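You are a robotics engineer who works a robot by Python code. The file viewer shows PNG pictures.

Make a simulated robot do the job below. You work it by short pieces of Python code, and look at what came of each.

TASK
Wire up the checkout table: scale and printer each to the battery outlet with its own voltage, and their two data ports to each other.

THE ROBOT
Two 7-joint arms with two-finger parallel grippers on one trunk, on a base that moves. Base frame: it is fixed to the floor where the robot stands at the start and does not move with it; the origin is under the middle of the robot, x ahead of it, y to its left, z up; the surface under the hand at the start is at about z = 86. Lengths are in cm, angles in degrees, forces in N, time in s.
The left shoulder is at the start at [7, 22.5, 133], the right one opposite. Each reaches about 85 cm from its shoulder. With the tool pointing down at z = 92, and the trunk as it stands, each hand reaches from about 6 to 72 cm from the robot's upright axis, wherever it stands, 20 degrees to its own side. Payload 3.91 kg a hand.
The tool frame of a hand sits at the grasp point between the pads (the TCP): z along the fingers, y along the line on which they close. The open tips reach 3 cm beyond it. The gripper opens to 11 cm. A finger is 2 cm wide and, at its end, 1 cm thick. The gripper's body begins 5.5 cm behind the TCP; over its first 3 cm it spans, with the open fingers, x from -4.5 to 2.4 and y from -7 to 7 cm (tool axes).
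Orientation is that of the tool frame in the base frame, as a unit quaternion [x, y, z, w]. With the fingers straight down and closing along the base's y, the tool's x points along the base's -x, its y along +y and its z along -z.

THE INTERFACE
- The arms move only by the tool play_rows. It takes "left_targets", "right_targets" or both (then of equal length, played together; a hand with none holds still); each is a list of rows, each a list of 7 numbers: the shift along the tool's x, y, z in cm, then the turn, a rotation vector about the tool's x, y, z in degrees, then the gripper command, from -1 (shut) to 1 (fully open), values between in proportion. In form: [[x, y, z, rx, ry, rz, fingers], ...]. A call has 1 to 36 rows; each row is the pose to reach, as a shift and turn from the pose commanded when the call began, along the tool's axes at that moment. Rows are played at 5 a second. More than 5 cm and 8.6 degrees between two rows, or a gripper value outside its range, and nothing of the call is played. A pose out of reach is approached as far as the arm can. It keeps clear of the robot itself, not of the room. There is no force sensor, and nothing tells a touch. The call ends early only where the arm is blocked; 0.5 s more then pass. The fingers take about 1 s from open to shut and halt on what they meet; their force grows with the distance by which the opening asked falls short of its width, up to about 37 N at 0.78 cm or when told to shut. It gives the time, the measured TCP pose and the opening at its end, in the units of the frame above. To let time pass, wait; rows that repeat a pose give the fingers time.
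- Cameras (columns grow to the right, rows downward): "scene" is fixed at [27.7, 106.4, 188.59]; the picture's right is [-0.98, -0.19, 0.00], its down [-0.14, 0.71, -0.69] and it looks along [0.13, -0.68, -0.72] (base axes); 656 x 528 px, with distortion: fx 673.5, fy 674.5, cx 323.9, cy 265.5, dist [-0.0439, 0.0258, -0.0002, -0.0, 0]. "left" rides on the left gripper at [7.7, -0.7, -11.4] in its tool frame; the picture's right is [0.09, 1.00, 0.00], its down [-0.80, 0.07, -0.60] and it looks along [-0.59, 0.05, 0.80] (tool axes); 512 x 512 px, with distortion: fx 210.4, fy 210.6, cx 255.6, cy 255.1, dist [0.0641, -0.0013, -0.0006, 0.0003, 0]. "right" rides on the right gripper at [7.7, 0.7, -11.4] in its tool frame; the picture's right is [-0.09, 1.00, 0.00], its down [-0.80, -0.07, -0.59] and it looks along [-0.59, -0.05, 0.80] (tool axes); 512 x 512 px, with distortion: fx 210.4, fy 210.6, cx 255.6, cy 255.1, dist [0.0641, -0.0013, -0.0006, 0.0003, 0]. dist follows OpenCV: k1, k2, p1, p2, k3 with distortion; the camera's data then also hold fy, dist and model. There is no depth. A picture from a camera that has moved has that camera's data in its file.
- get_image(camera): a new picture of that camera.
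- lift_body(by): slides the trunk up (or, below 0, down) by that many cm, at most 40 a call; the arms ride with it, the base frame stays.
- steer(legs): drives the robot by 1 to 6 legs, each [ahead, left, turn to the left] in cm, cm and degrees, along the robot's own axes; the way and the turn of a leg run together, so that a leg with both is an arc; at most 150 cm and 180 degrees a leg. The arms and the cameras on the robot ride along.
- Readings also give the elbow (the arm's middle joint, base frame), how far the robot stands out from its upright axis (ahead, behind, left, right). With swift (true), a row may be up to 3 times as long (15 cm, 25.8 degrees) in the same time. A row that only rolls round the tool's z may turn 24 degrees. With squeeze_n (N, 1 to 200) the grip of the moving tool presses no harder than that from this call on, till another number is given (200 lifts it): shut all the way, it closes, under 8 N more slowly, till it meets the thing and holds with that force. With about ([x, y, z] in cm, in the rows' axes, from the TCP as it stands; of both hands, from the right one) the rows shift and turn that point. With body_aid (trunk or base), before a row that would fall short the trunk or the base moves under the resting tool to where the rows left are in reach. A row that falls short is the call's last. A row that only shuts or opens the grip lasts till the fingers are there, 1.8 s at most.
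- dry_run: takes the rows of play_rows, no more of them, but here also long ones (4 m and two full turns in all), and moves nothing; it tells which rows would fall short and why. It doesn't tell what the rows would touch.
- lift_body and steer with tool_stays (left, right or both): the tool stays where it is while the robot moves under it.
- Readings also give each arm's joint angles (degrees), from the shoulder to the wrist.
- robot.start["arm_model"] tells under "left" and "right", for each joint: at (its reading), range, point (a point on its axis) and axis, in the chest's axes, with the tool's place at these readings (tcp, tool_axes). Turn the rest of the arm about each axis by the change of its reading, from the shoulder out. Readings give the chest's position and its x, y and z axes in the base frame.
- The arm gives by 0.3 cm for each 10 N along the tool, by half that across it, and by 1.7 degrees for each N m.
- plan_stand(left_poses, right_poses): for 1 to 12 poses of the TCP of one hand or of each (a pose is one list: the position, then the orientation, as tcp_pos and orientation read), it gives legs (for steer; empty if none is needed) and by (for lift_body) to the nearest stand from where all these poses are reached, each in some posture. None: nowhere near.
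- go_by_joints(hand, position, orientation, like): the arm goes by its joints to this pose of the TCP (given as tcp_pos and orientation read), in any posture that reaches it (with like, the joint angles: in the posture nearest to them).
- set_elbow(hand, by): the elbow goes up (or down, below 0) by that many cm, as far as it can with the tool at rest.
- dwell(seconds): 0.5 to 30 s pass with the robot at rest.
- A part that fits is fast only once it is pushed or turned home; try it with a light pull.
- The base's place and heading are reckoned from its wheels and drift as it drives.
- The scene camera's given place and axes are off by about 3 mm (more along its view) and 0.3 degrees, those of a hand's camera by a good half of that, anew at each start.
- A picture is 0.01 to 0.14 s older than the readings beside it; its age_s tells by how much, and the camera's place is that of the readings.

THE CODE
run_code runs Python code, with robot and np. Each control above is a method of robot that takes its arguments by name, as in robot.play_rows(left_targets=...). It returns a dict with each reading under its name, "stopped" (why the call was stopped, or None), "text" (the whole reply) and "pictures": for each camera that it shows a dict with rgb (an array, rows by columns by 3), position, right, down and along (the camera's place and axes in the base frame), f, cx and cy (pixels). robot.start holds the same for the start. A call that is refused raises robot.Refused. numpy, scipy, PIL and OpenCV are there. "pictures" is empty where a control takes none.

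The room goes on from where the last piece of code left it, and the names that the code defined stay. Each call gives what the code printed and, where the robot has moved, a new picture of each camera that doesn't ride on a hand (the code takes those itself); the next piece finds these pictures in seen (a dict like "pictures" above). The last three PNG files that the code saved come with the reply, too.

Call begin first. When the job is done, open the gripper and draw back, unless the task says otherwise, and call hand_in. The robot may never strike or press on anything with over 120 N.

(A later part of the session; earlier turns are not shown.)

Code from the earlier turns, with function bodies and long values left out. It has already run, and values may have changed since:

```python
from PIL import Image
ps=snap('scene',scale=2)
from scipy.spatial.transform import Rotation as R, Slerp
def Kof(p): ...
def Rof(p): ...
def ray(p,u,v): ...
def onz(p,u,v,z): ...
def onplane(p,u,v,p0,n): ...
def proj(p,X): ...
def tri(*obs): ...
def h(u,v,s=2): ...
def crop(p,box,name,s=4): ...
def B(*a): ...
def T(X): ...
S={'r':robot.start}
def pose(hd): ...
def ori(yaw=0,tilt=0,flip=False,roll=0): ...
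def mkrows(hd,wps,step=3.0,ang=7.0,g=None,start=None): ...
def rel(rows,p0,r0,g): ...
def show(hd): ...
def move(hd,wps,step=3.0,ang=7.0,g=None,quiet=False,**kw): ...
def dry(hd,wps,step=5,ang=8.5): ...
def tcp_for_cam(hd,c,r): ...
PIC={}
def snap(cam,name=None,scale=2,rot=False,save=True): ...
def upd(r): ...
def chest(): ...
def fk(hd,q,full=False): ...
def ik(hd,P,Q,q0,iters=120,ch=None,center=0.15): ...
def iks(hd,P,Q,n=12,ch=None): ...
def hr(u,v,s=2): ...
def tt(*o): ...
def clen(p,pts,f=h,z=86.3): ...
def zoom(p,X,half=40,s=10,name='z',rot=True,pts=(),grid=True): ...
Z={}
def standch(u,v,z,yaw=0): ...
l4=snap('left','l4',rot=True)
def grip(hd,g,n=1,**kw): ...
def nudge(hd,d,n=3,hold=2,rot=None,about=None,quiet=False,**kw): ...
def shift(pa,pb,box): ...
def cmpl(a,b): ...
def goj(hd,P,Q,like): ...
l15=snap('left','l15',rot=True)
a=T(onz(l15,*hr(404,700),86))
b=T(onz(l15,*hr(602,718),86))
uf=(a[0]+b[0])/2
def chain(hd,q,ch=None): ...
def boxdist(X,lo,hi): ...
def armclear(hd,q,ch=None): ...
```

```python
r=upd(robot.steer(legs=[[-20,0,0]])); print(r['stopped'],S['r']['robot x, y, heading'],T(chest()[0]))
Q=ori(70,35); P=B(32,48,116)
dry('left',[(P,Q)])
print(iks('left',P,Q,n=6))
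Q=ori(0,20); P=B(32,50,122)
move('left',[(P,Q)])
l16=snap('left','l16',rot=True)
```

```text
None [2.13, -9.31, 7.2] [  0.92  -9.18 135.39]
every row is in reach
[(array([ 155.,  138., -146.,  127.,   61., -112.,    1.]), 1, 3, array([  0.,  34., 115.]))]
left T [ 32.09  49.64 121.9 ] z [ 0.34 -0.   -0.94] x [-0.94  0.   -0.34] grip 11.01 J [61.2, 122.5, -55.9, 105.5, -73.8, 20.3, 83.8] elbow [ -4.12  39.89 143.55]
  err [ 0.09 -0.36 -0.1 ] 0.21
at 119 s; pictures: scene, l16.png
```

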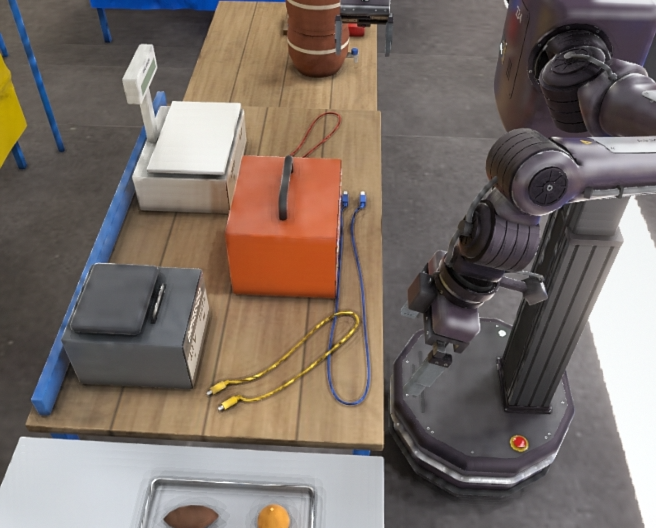

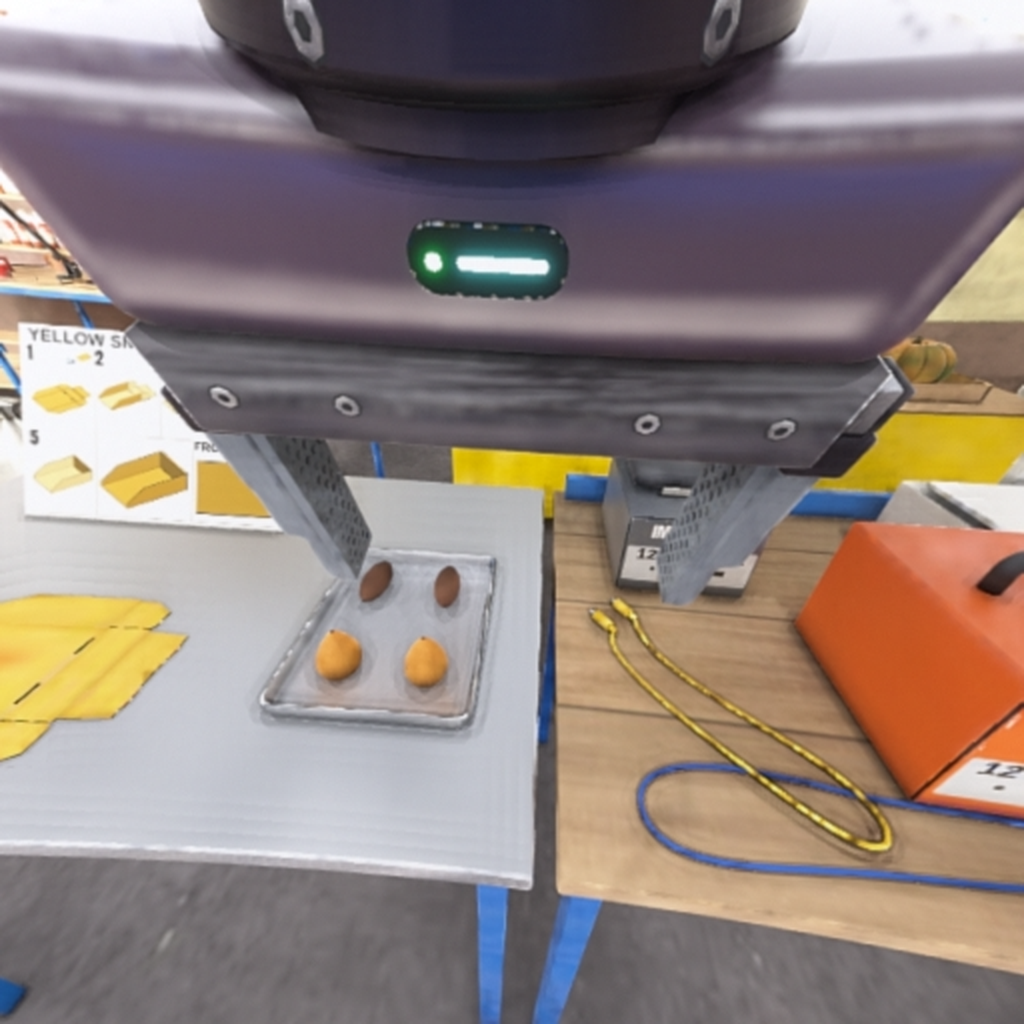

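```python
move('left',[(B(26,42,118),ori(80,10))])
l17=snap('left','l17',rot=True)
```

```text
left T [ 26.55  43.12 118.42] z [ 0.07  0.17 -0.98] x [-0.29 -0.94 -0.18] grip 11.01 J [56.3, 124.5, -52.4, 125.9, -83.2, 9.4, 172.1] elbow [ -4.29  39.05 145.21]
  err [0.55 1.12 0.42] 7.36
at 122 s; pictures: scene, l17.png
```

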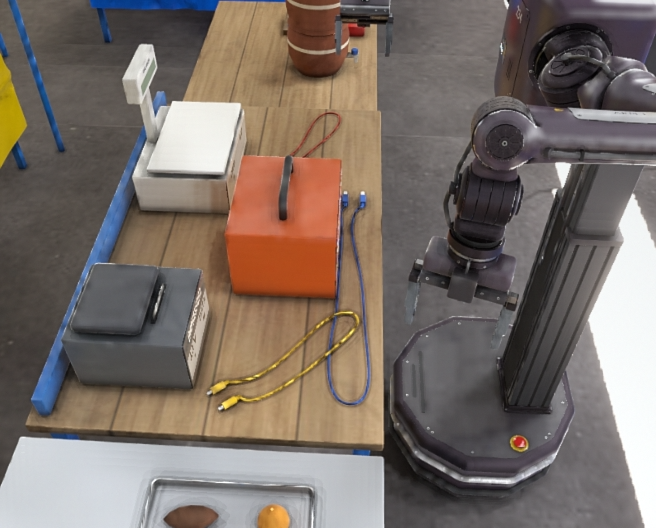

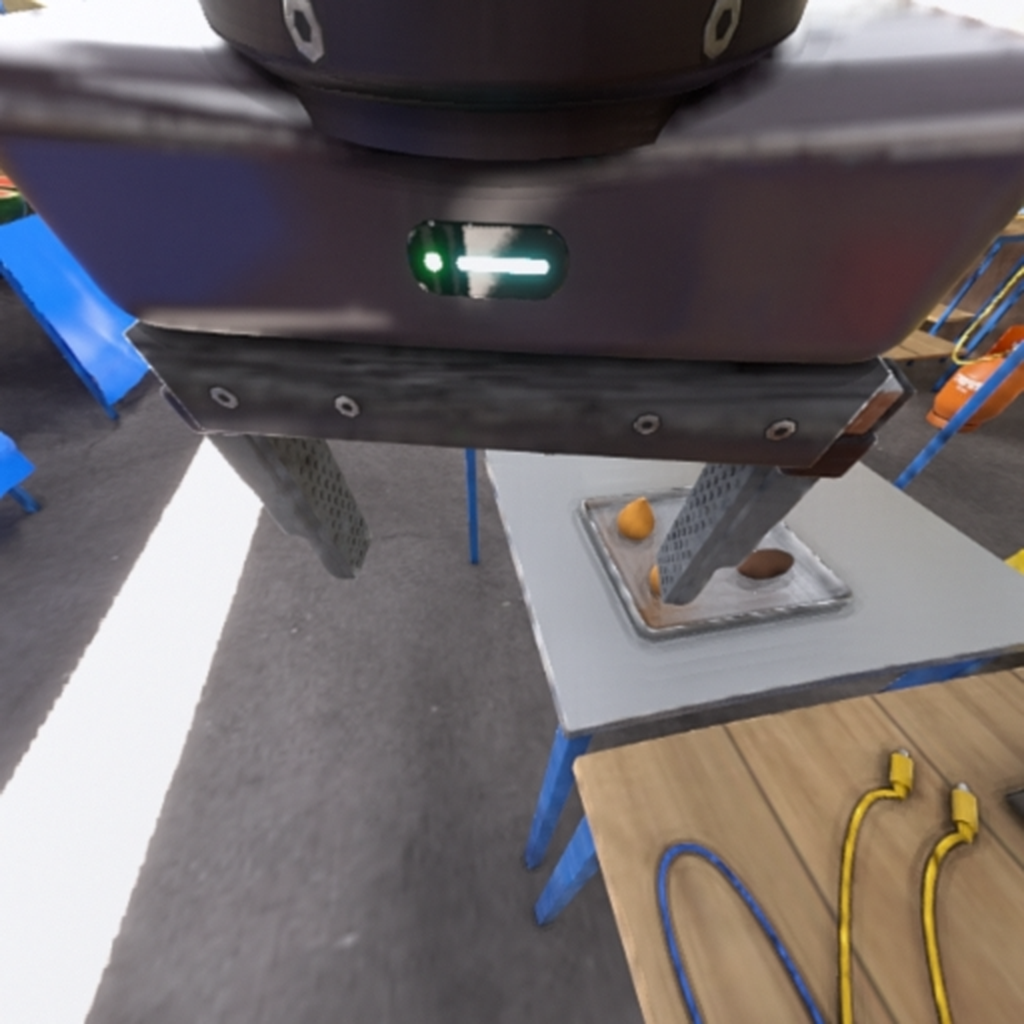

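```python
move('left',[(B(36,36,118),ori(0,15))])
r=upd(robot.steer(legs=[[0,53,0.4]])); print(r['stopped'],S['r']['robot x, y, heading'],T(chest()[0]))
show('left');show('right')
def jpath(hd,q):
    c,cr=chest()
    for t in np.linspace(0,1,7):
        qq=np.array(S['r'][hd+'_joint angles'])*(1-t)+np.array(q)*t; a,b,pts,_=fk(hd,qq,True); print('  tcp',T(c+cr.apply(a)).round(0),'wrist',T(c+cr.apply(pts[5])).round(0),'elbow',T(c+cr.apply(pts[3])).round(0))
QL=ori(-72,45); PL=tcp_for_cam('left',B(56,64,112),QL)
dry('left',[(PL,QL)])
QR=ori(38,45,True); PR=B(56,30,106)
dry('right',[(B(46,24,114),ori(60,50,True)),(PR,QR)])
```

```text
left T [ 36.02  35.92 117.96] z [ 0.25 -0.   -0.97] x [-0.97 -0.   -0.25] grip 11.01 J [38.7, 119.9, -37.6, 126.2, -65.4, 15.7, 114.6] elbow [  0.64  40.11 147.08]
  err [ 0.02 -0.08 -0.04] 0.47
None [-5.3, 44.35, 8.3] [  0.86  44.33 135.13]
left T [ 34.97  89.91 118.05] z [ 0.25  0.01 -0.97] x [-0.97 -0.02 -0.25] grip 11.01 J [38.7, 119.9, -37.7, 126.2, -65.3, 15.7, 114.7] elbow [ -0.41  93.67 147.39]
right T [ 39.9   14.79 114.18] z [-0.01  0.82 -0.57] x [-0.01  0.57  0.82] grip 9.88 J [60.2, 91.2, -66.8, 107.4, -62.3, 50.5, -153.9] elbow [  9.49  -7.94 135.35]
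every row is in reach
every row is in reach
at 128 s; pictures: scene
```

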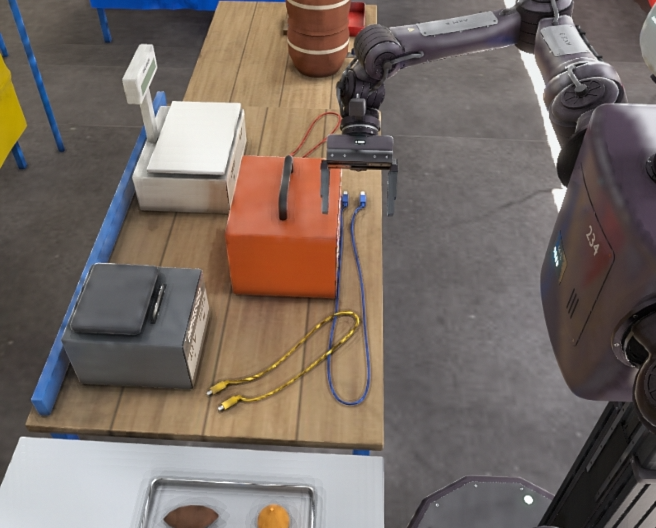

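```python
move('left',[(PL,QL)])
move('right',[(B(46,24,114),ori(60,50,True)),(B(58,31.5,101),QR)],g=-0.3)
l18=snap('left','l18',rot=True); r3=snap('right','r3')
```

```text
left T [ 60.9   51.53 109.38] z [ 0.22 -0.67 -0.71] x [-0.22  0.67 -0.71] grip 11.01 J [58.4, 33.4, -50.4, 78.3, -68.3, -0.9, 46.8] elbow [ 29.7   82.75 122.74]
  err [ 0.06  0.16 -0.  ] 0.21
right T [ 58.05  31.46 101.13] z [ 0.55  0.44 -0.71] x [0.56 0.44 0.71] grip 3.87 J [54.7, 55.1, -75.0, 101.8, -31.2, -18.3, -103.1] elbow [ 23.7   -0.69 125.52]
  err [ 0.05 -0.04  0.13] 0.33
at 136 s; pictures: scene, l18.png, r3.png
```

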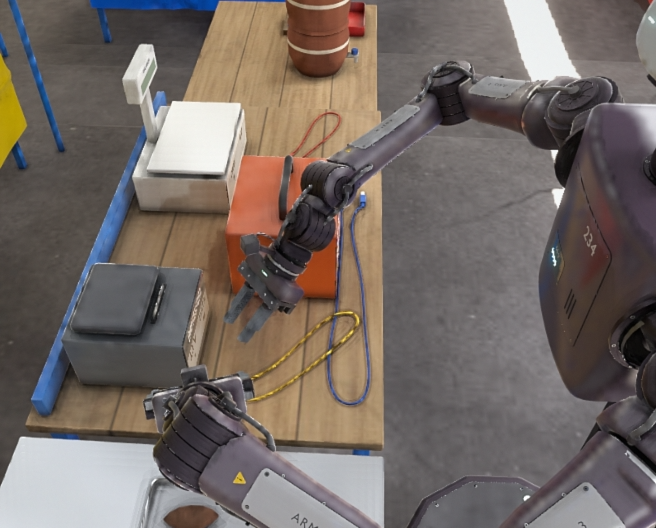

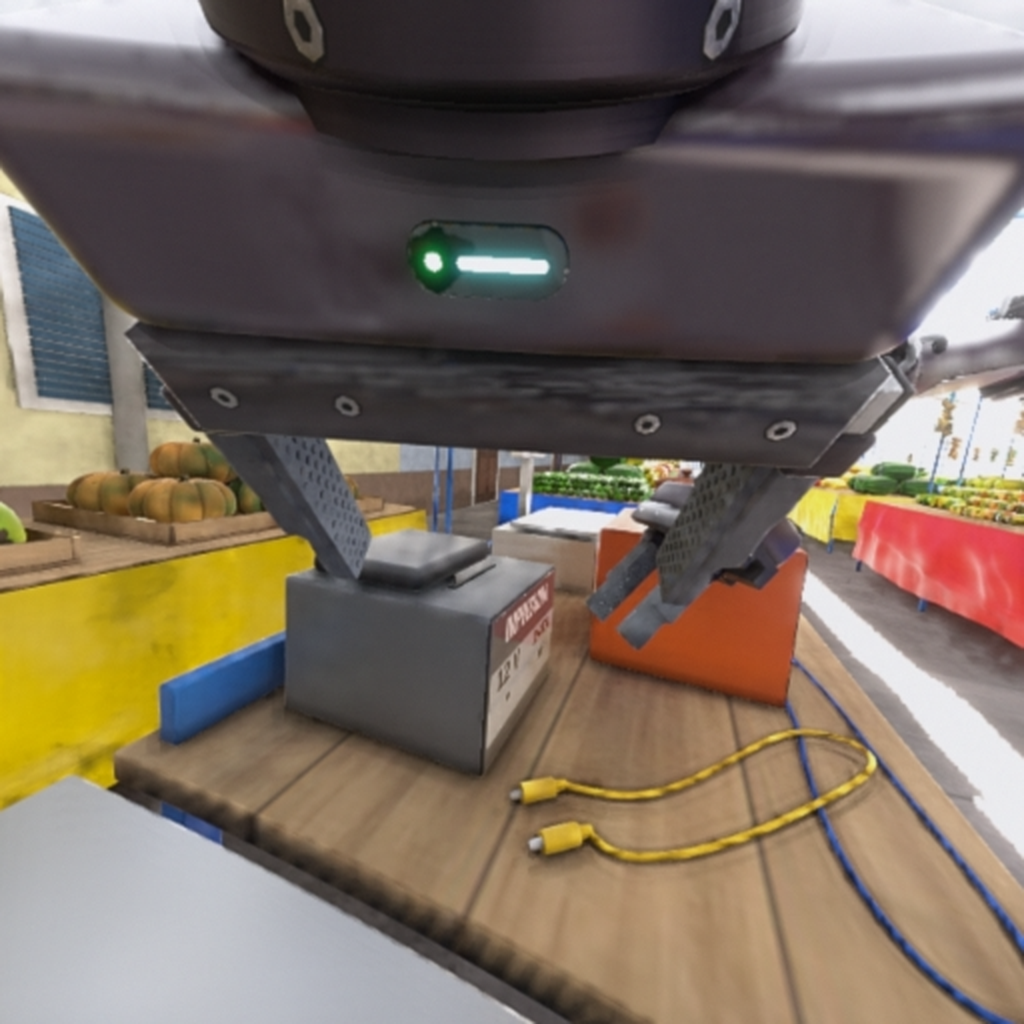

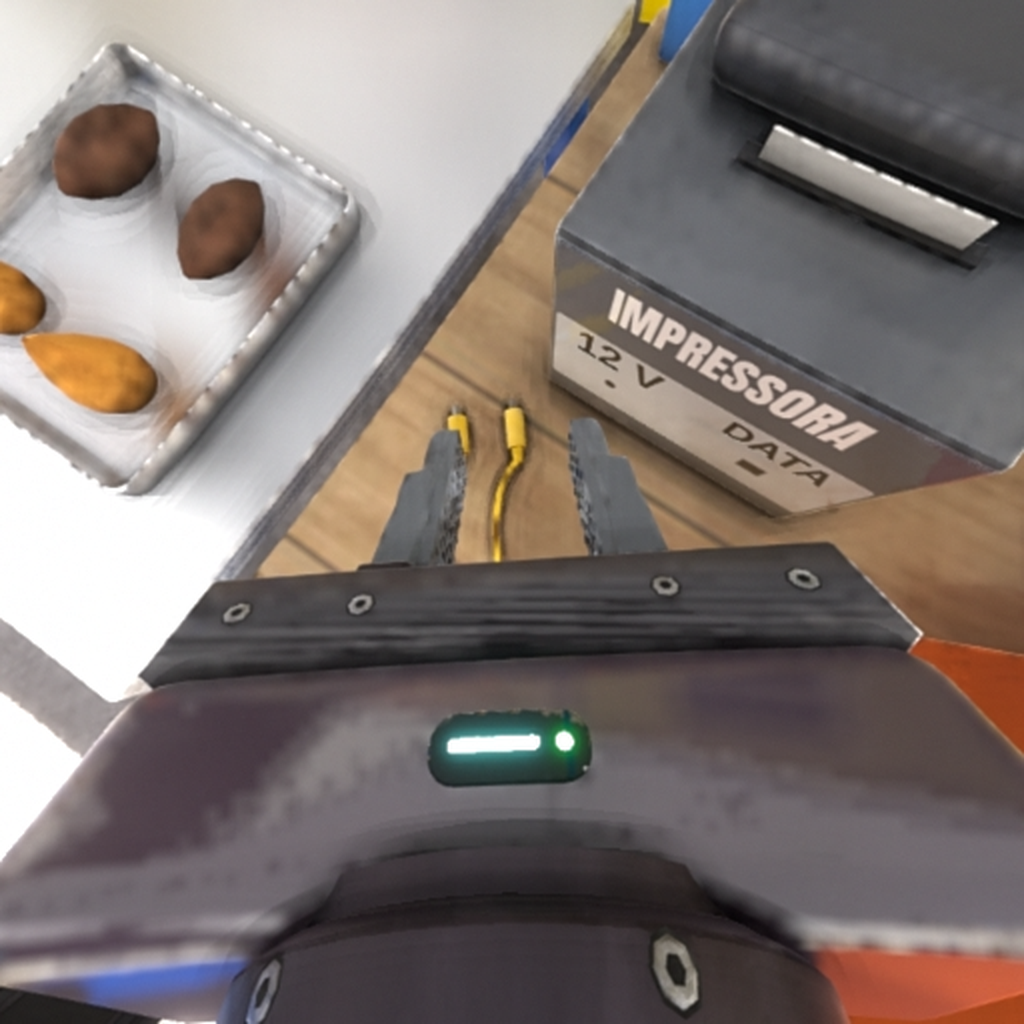

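```python
X,e=tri((r3,*h(515,428)),(l18,*hr(540,791))); print(T(X),e)
d=B(np.cos(np.radians(38)),np.sin(np.radians(38)),0)
move('left',[(tcp_for_cam('left',B(55,62,102),QL),QL)])
move('right',[(X-d*3.2+[0,0,6.5],QR)],g=-0.35)
l19=snap('left','l19',rot=True,save=False); r4=snap('right','r4')
zoom(r4,X,(45,45),10,'z1',rot=False); zoom(l19,X,(50,40),10,'z2')
```

```text
[63.43 36.09 86.76] [0.07 0.07]
left T [59.85 49.41 99.44] z [ 0.21 -0.68 -0.7 ] x [-0.22  0.67 -0.71] grip 11.01 J [50.2, 29.8, -54.8, 72.7, -57.9, -2.2, 37.9] elbow [ 28.45  81.16 119.01]
  err [0.01 0.04 0.06] 0.36
right T [60.96 34.02 93.09] z [ 0.56  0.43 -0.71] x [0.56 0.43 0.71] grip 3.6 J [50.8, 43.0, -78.9, 85.5, -22.0, -17.1, -110.7] elbow [ 26.49   3.12 121.13]
  err [ 0.05 -0.1  -0.17] 0.53
at 138 s; pictures: scene, r4.png, z1.png, z2.png
```

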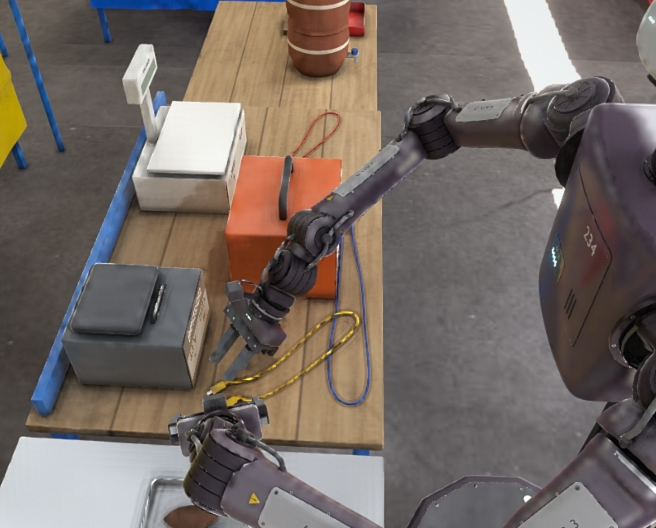

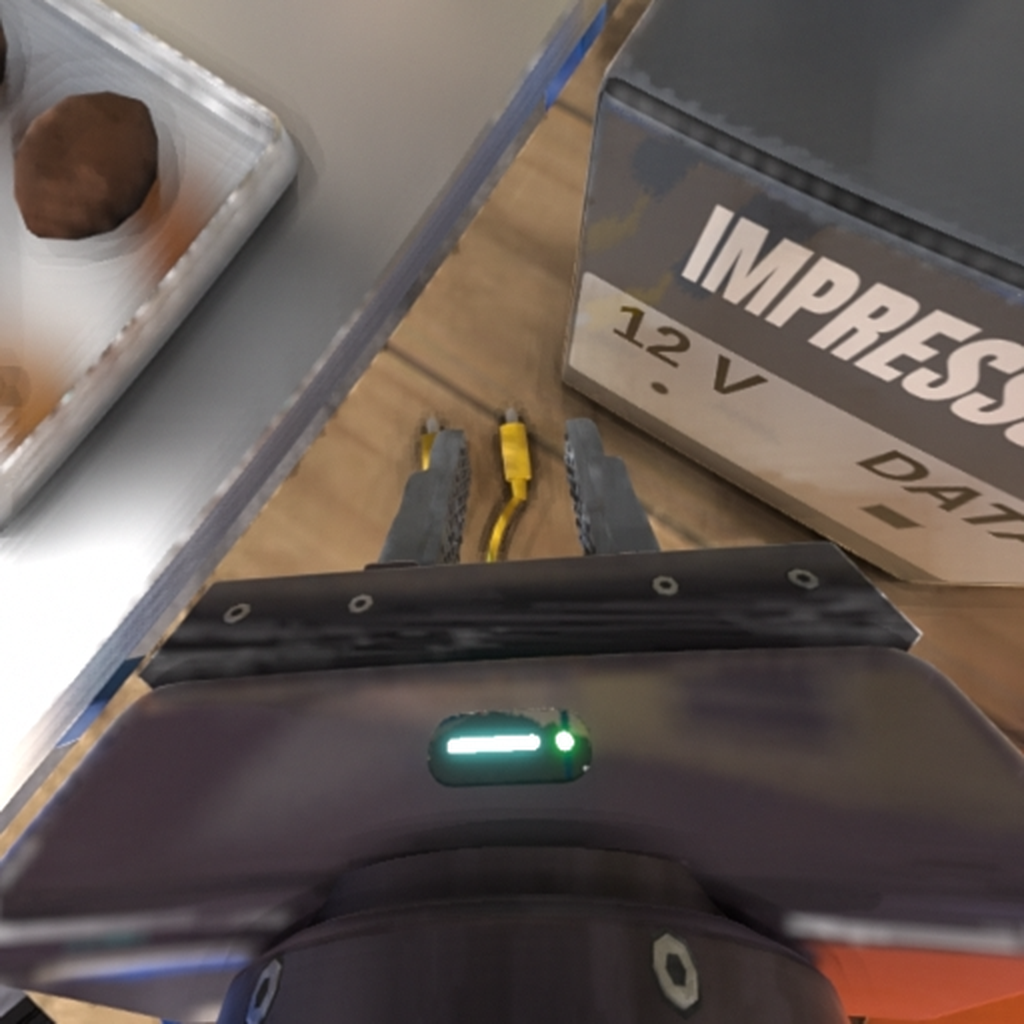

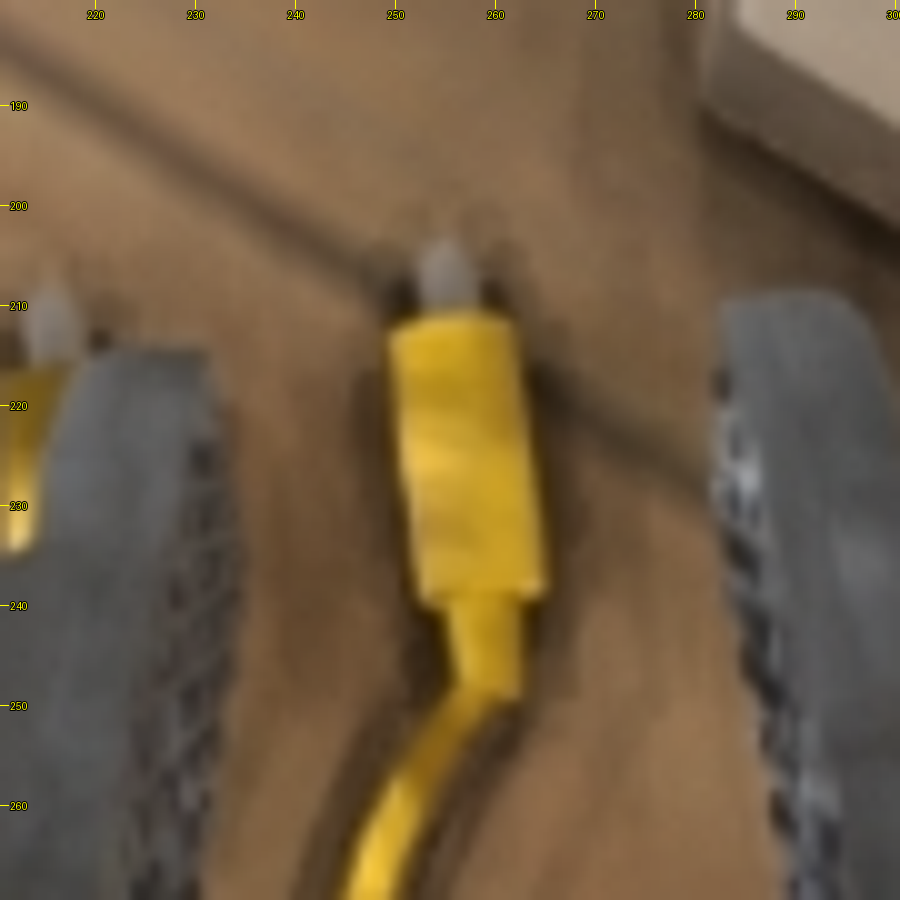

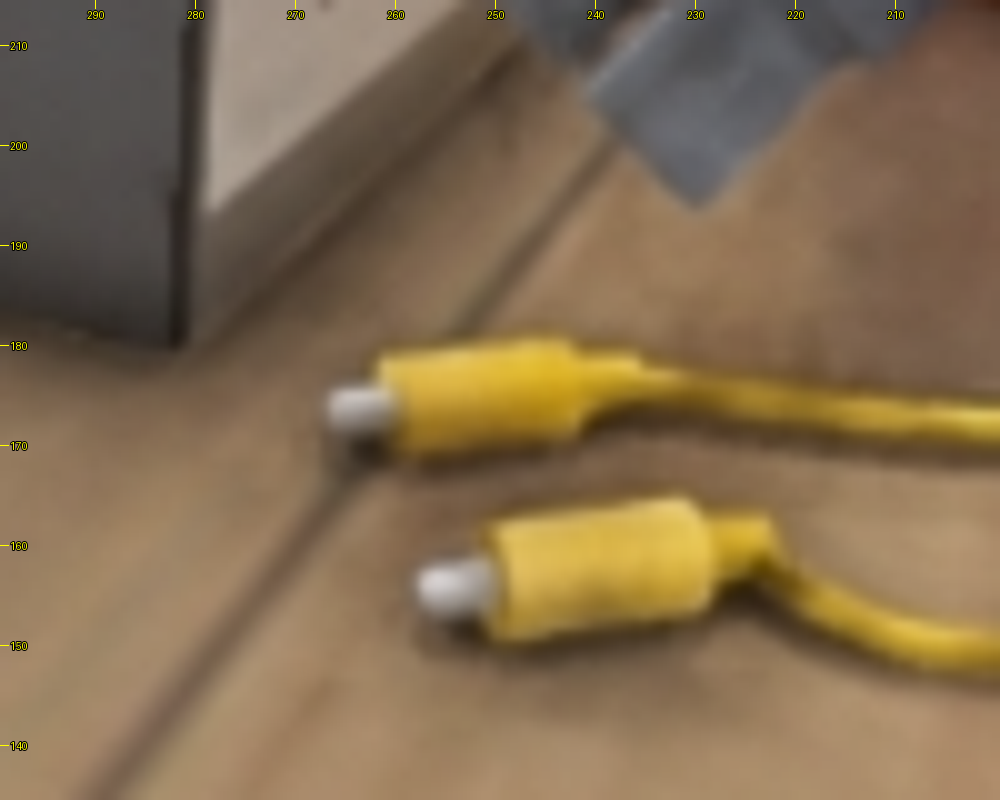

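```python
z1,z2=Z['z1'],Z['z2']
print('tip',tt(z1(443,236),z2(328,408)),'rear-relief',tt(z1(493,697),z2(640,372)))
zc=86.75
tip=onz(*z1(443,238),zc); sh=onz(*z1(452,333),zc); re=onz(*z1(484,597),zc)
print(T(tip),T(sh),T(re),np.linalg.norm(tip-sh),np.linalg.norm(sh-re))
dd=T(sh-re); yaw=np.degrees(np.arctan2(dd[1],dd[0])); print('yaw',yaw)
print('width',np.linalg.norm(onz(*z1(403,470),zc)-onz(*z1(531,455),zc)),'pin',np.linalg.norm(onz(*z1(419,290),zc)-onz(*z1(479,285),zc)))
print('12V',tt((r4,*h(659,388)),(r3,*h(610,384)),(l18,*hr(508,696))))
def intool(hd,X,p=None):
    P,Q=pose(hd) if p is None else p['tcp']; return Q.inv().apply(X-P)
def camtool(p):  # camera pose in tool frame as given
    P,Q=p['tcp']; return Q.inv().apply(p['position']-P),Q.inv().as_matrix()@Rof(p)
print(camtool(r4)); print(camtool(r3))
```

```text
tip (array([65.32, 37.45, 86.74]), array([0.08, 0.08])) rear-relief (array([61.78, 34.48, 86.73]), array([0.11, 0.11]))
[65.21 37.41 86.75] [64.46 36.8  86.75] [62.44 35.07 86.75] 0.9735382057461139 2.658305297184643
yaw 40.54710025144285
width 1.2518452619786051 pin 0.5915902244304716
12V (array([67.82, 31.94, 90.56]), array([0.07, 0.08, 0.08]))
(array([  7.62,   0.65, -11.44]), array([[-0.09, -0.8 , -0.59],
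       [ 1.  , -0.07, -0.05],
       [-0.  , -0.6 ,  0.8 ]]))
(array([  7.47,   0.69, -11.32]), array([[-0.09, -0.8 , -0.59],
       [ 1.  , -0.07, -0.05],
       [ 0.  , -0.59,  0.8 ]]))
at 138 s; pictures: none, as the robot has not moved
```

```python
for k,p in PIC.items():
    if 'tcp' in p:
        a,Rm=camtool(p); print(k,a,R.from_matrix(Rm).as_rotvec(degrees=True),T(p['position']))
```

```text
l1 [  7.6   -0.77 -11.23] [-29.47 -26.99  81.84] [ 57.35   4.01 126.99]
l2 [  7.56  -0.75 -11.33] [-29.16 -27.05  81.91] [ 62.53   3.94 121.23]
l3 [  7.53  -0.79 -11.26] [-29.44 -27.    81.72] [ 46.83   1.34 129.42]
r1 [  7.84   0.68 -11.48] [-27.6  -30.33  91.43] [ 27.99 -21.89 104.87]
l4 [  7.63  -0.84 -11.36] [-29.47 -26.89  81.83] [ 66.16  25.35 129.42]
l5 [  7.54  -0.6  -11.47] [-29.51 -26.98  81.88] [ 53.74   8.94 127.36]
l6 [  7.67  -0.66 -11.27] [-29.27 -27.03  81.89] [ 53.25   8.69 118.03]
l7 [  7.71  -0.63 -11.45] [-29.51 -26.99  81.95] [ 53.38   8.95 119.15]
l8 [  7.6   -0.5  -11.27] [-29.27 -27.    81.79] [ 53.41   8.86 118.96]
l9 [  7.6   -0.54 -11.27] [-29.4  -26.88  81.68] [ 53.42   8.86 118.97]
l10 [  7.6   -0.53 -11.27] [-29.38 -26.89  81.69] [ 53.43   8.86 118.97]
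l11 [  7.78  -0.63 -11.3 ] [-29.52 -27.07  81.66] [ 75.49  -5.18 124.43]
l12 [  7.58  -0.88 -11.45] [-29.47 -26.94  81.76] [ 76.97  -1.3  108.44]
l13 [  7.69  -0.53 -11.48] [-29.41 -26.89  81.9 ] [ 76.99  -0.22 108.59]
r2 [  7.67   0.61 -11.37] [-27.69 -30.12  91.53] [ 54.6  -22.95 108.74]
ra [  7.51   0.48 -11.51] [-27.74 -30.12  91.72] [ 54.64 -19.51 105.35]
rb [  7.75   0.63 -11.48] [-27.79 -29.98  91.59] [ 54.86 -18.58 105.51]
l14 [  7.61  -0.59 -11.42] [-29.59 -26.86  81.68] [ 75.34  -3.29 124.28]
l15 [  7.54  -0.74 -11.38] [-29.44 -26.88  81.89] [ 46.72  25.57 121.07]
l16 [  7.69  -0.68 -11.28] [-29.53 -27.01  81.74] [ 21.01  49.   129.88]
l17 [  7.9   -0.74 -11.23] [-29.46 -27.12  81.91] [ 24.17  33.56 128.02]
l18 [  7.79  -0.65 -11.2 ] [-29.44 -26.92  81.93] [ 56.11  64.19 111.89]
r3 [  7.47   0.69 -11.32] [-27.53 -30.16  91.53] [ 56.38  29.22 114.42]
l19 [  7.7   -0.45 -11.23] [-29.32 -26.99  81.79] [ 55.21  62.03 101.94]
r4 [  7.62   0.65 -11.44] [-27.71 -30.12  91.55] [ 59.19  31.92 106.57]
at 138 s; pictures: none, as the robot has not moved
```

```python
MNT={'left':(np.array([7.66,-0.67,-11.35]),R.from_rotvec([-29.43,-26.96,81.81],degrees=True)),'right':(np.array([7.66,0.65,-11.4]),R.from_rotvec([-27.68,-30.14,91.54],degrees=True))}
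def snap(cam,name=None,scale=2,rot=False,save=True):
    r=robot.get_image(camera=cam); p=dict(r['pictures'][cam])
    if cam!='scene':
        P,Q=pose(cam); t,Rm=MNT[cam]
        Rc=R.concatenate([R.from_matrix(Rof(p)),Q*Rm]).mean(); pc=(np.array(p['position'])+P+Q.apply(t))/2
        M=Rc.as_matrix(); p.update(position=pc,right=M[:,0],down=M[:,1],along=M[:,2])
        Qt=Rc*Rm.inv(); p['tcp']=(pc-Qt.apply(t),Qt)
    if save:
        im=Image.fromarray(p['rgb']); im=im.resize((int(im.width*scale),int(im.height*scale)),Image.LANCZOS)
        if rot: im=im.rotate(180)
        im.save((name or cam)+'.png')
    PIC[name or cam]=p
    return p
def hdir(yaw): return B(np.cos(np.radians(yaw)),np.sin(np.radians(yaw)),0)
QR=ori(40.5,45,True)
G=sh-hdir(40.5)*(2.83+0.25); G[2]=89.0
move('right',[(G+[0,0,1.5],QR),(G,QR)],step=1.0,g=-0.45)
l20=snap('left','l20',save=False); r5=snap('right','r5',save=False)
zoom(r5,X,(45,45),10,'z1',rot=False); zoom(l20,X,(50,40),10,'z2')
```

```text
right T [62.17 35.11 88.97] z [ 0.54  0.46 -0.71] x [0.54 0.46 0.7 ] grip 3.08 J [49.9, 37.0, -80.9, 74.7, -19.4, -10.7, -115.3] elbow [ 27.38   5.83 119.55]
  err [ 0.05  0.31 -0.03] 0.25
at 140 s; pictures: scene, z1.png, z2.png
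```

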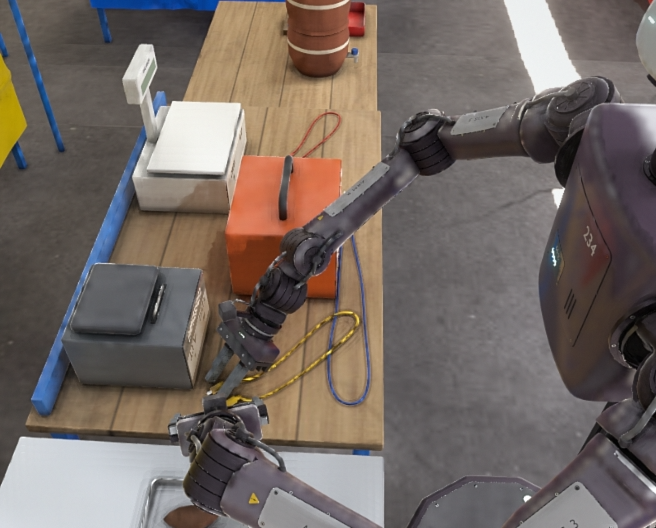

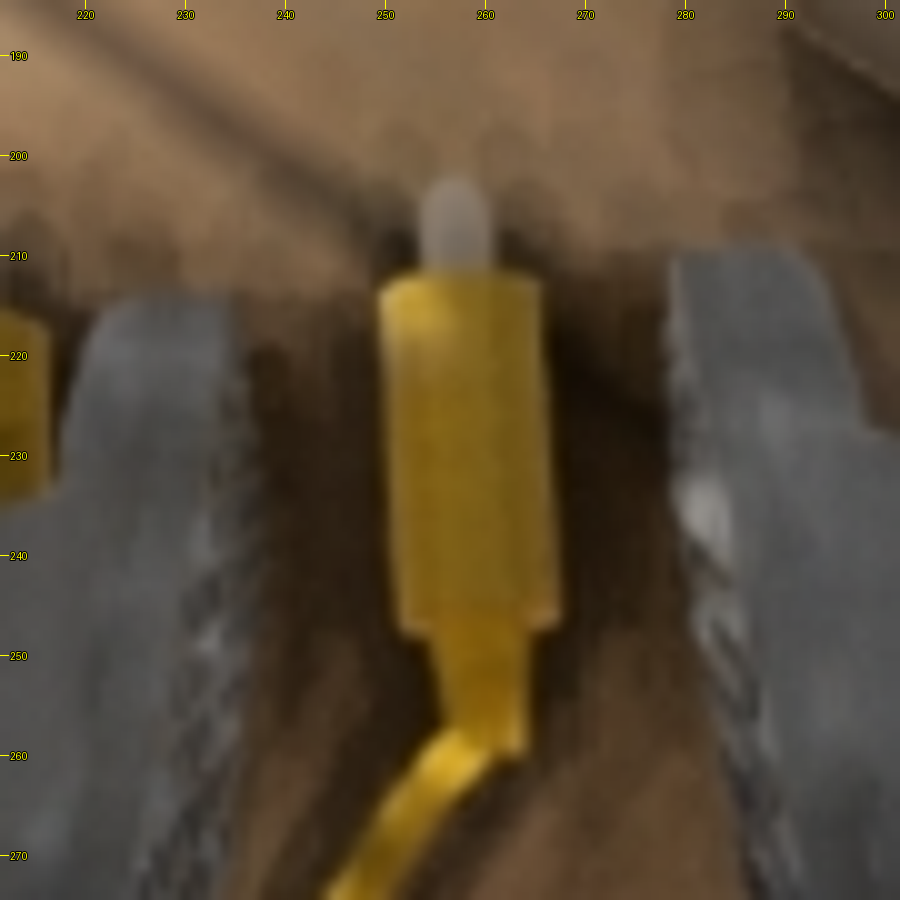

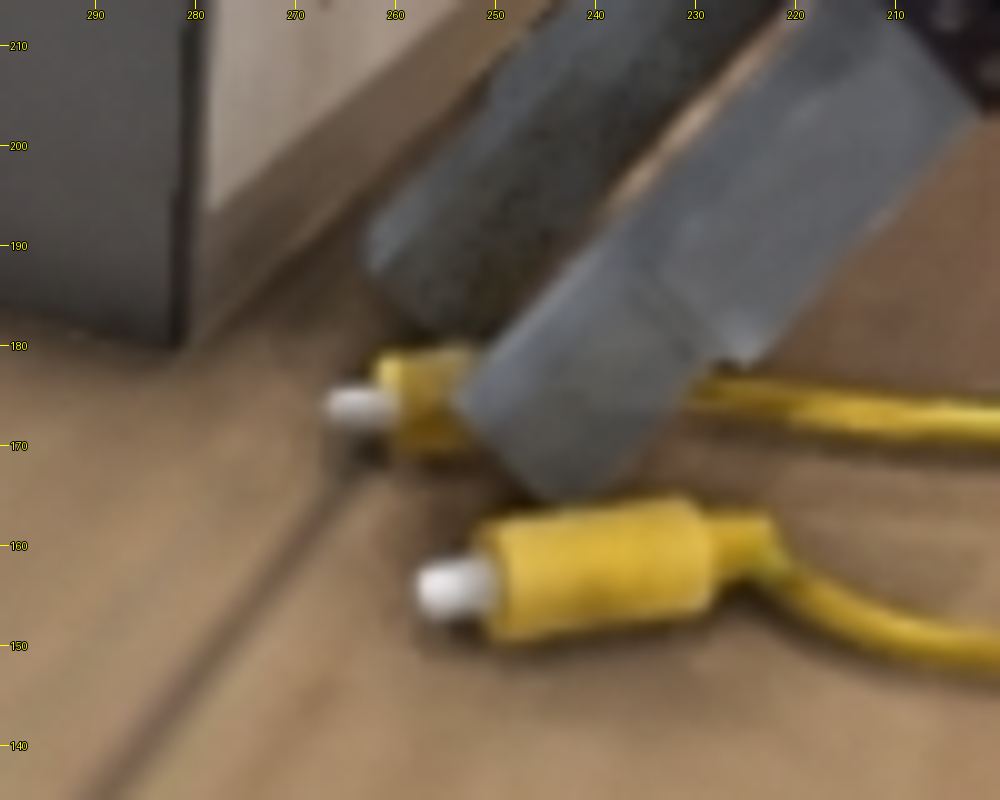

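```python
nudge('right',T(-hdir(40.5)*0.3),n=1)
grip('right',-1,3)
nudge('right',[0,0,3.6],n=4)
l21=snap('left','l21',save=False); r6=snap('right','r6',save=False)
zoom(r6,(257,230),(45,45),10,'z1',rot=False); zoom(l21,X+[0,0,3.6],(50,40),10,'z2')
```

```text
nudge right [-0.23 -0.19  0.  ] moved [-0.28 -0.43  0.22] now [61.89 34.68 89.19] z [ 0.54  0.46 -0.71] grip 3.08
grip right 1.1 None
nudge right [0.  0.  3.6] moved [0.07 0.03 3.3 ] now [61.97 34.7  92.47] z [ 0.54  0.46 -0.7 ] grip 1.1
at 143 s; pictures: scene, z1.png, z2.png
```

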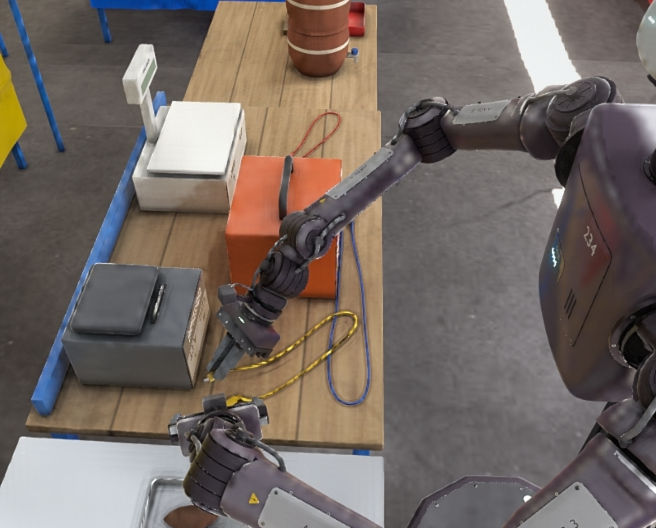

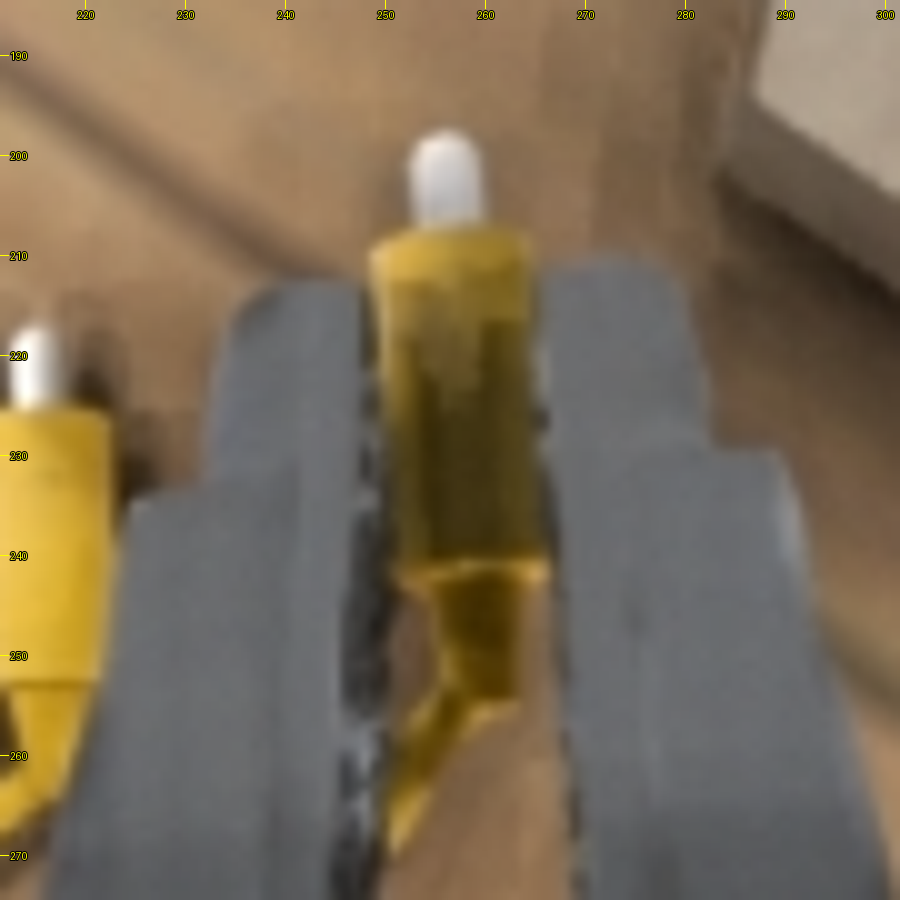

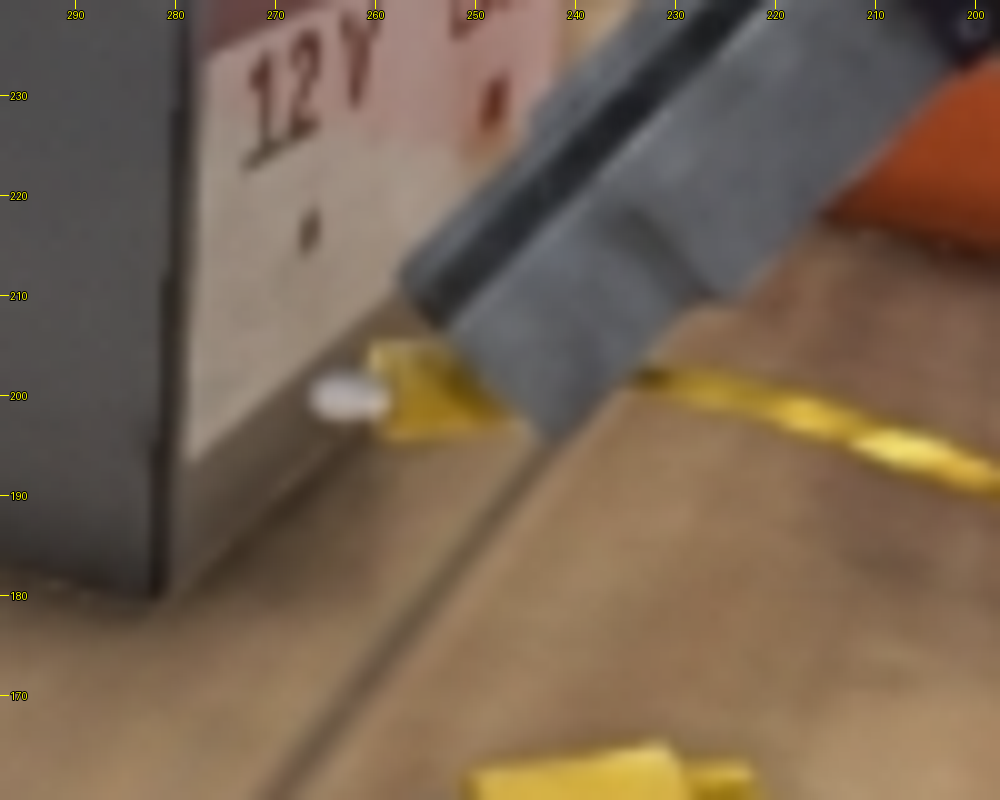

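```python
z1,z2=Z['z1'],Z['z2']
tipX,e=tri(z1(444,130),z2(311,396)); print(T(tipX),e)
TIP=intool('right',tipX,r6); print('tip in tool',TIP)
a=T(onz(r4,*h(566,382),86.05)); b=T(onz(r4,*h(830,543),86.05)); print(a,b,np.degrees(np.arctan2(b[0]-a[0],a[1]-b[1])))
a=T(onz(r3,*h(553,381),86.05)); b=T(onz(r3,*h(774,517),86.05)); print(a,b,np.degrees(np.arctan2(b[0]-a[0],a[1]-b[1])))
a=T(onz(r3,*h(558,232),99.1)); b=T(onz(r3,*h(1008,470),99.1)); print(a,b,np.degrees(np.arctan2(b[0]-a[0],a[1]-b[1])))
SOCK,e=tri((r4,*h(659,388)),z2(310,231)); print(T(SOCK),e)
QI=ori(1,45,True)
def place(hd,tipW,Q,**kw): return move(hd,[(tipW-Q.apply(TIP),Q)],**kw)
place('right',SOCK-hdir(1)*2.2,QI,step=2,ang=5)
move('left',[(tcp_for_cam('left',B(56,60,98.5),QL),QL)])
l22=snap('left','l22',rot=True); r7=snap('right','r7',save=False)
zoom(r7,(257,215),(45,45),10,'z1',rot=False); zoom(l22,SOCK-hdir(0)*1.5,(40,30),13,'z2')
```

```text
[65.42 37.4  90.38] [0.11 0.11]
tip in tool [1.52 0.18 4.68]
[68.05 35.94 86.05] [67.76 21.68 86.05] -1.1704836350700851
[67.97 35.97 86.05] [67.84 18.98 86.05] -0.4526630659745782
[67.77 36.12 99.1 ] [67.76 18.78 99.1 ] -0.026146024653801708
[67.93 31.9  90.53] [0.11 0.11]
right T [61.23 31.95 93.03] z [ 0.7   0.02 -0.71] x [0.71 0.02 0.7 ] grip 1.1 J [44.4, 37.9, -74.3, 89.0, -14.5, -50.6, -91.6] elbow [ 25.79   5.65 118.43]
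  err [-0.12 -0.02  0.27] 0.51
left T [61.06 47.34 95.61] z [ 0.22 -0.67 -0.71] x [-0.22  0.68 -0.7 ] grip 11.01 J [50.5, 23.9, -57.7, 63.3, -53.9, -1.9, 33.3] elbow [ 29.62  78.1  118.4 ]
  err [ 0.22 -0.03 -0.27] 0.41
at 146 s; pictures: scene, l22.png, z1.png, z2.png
```

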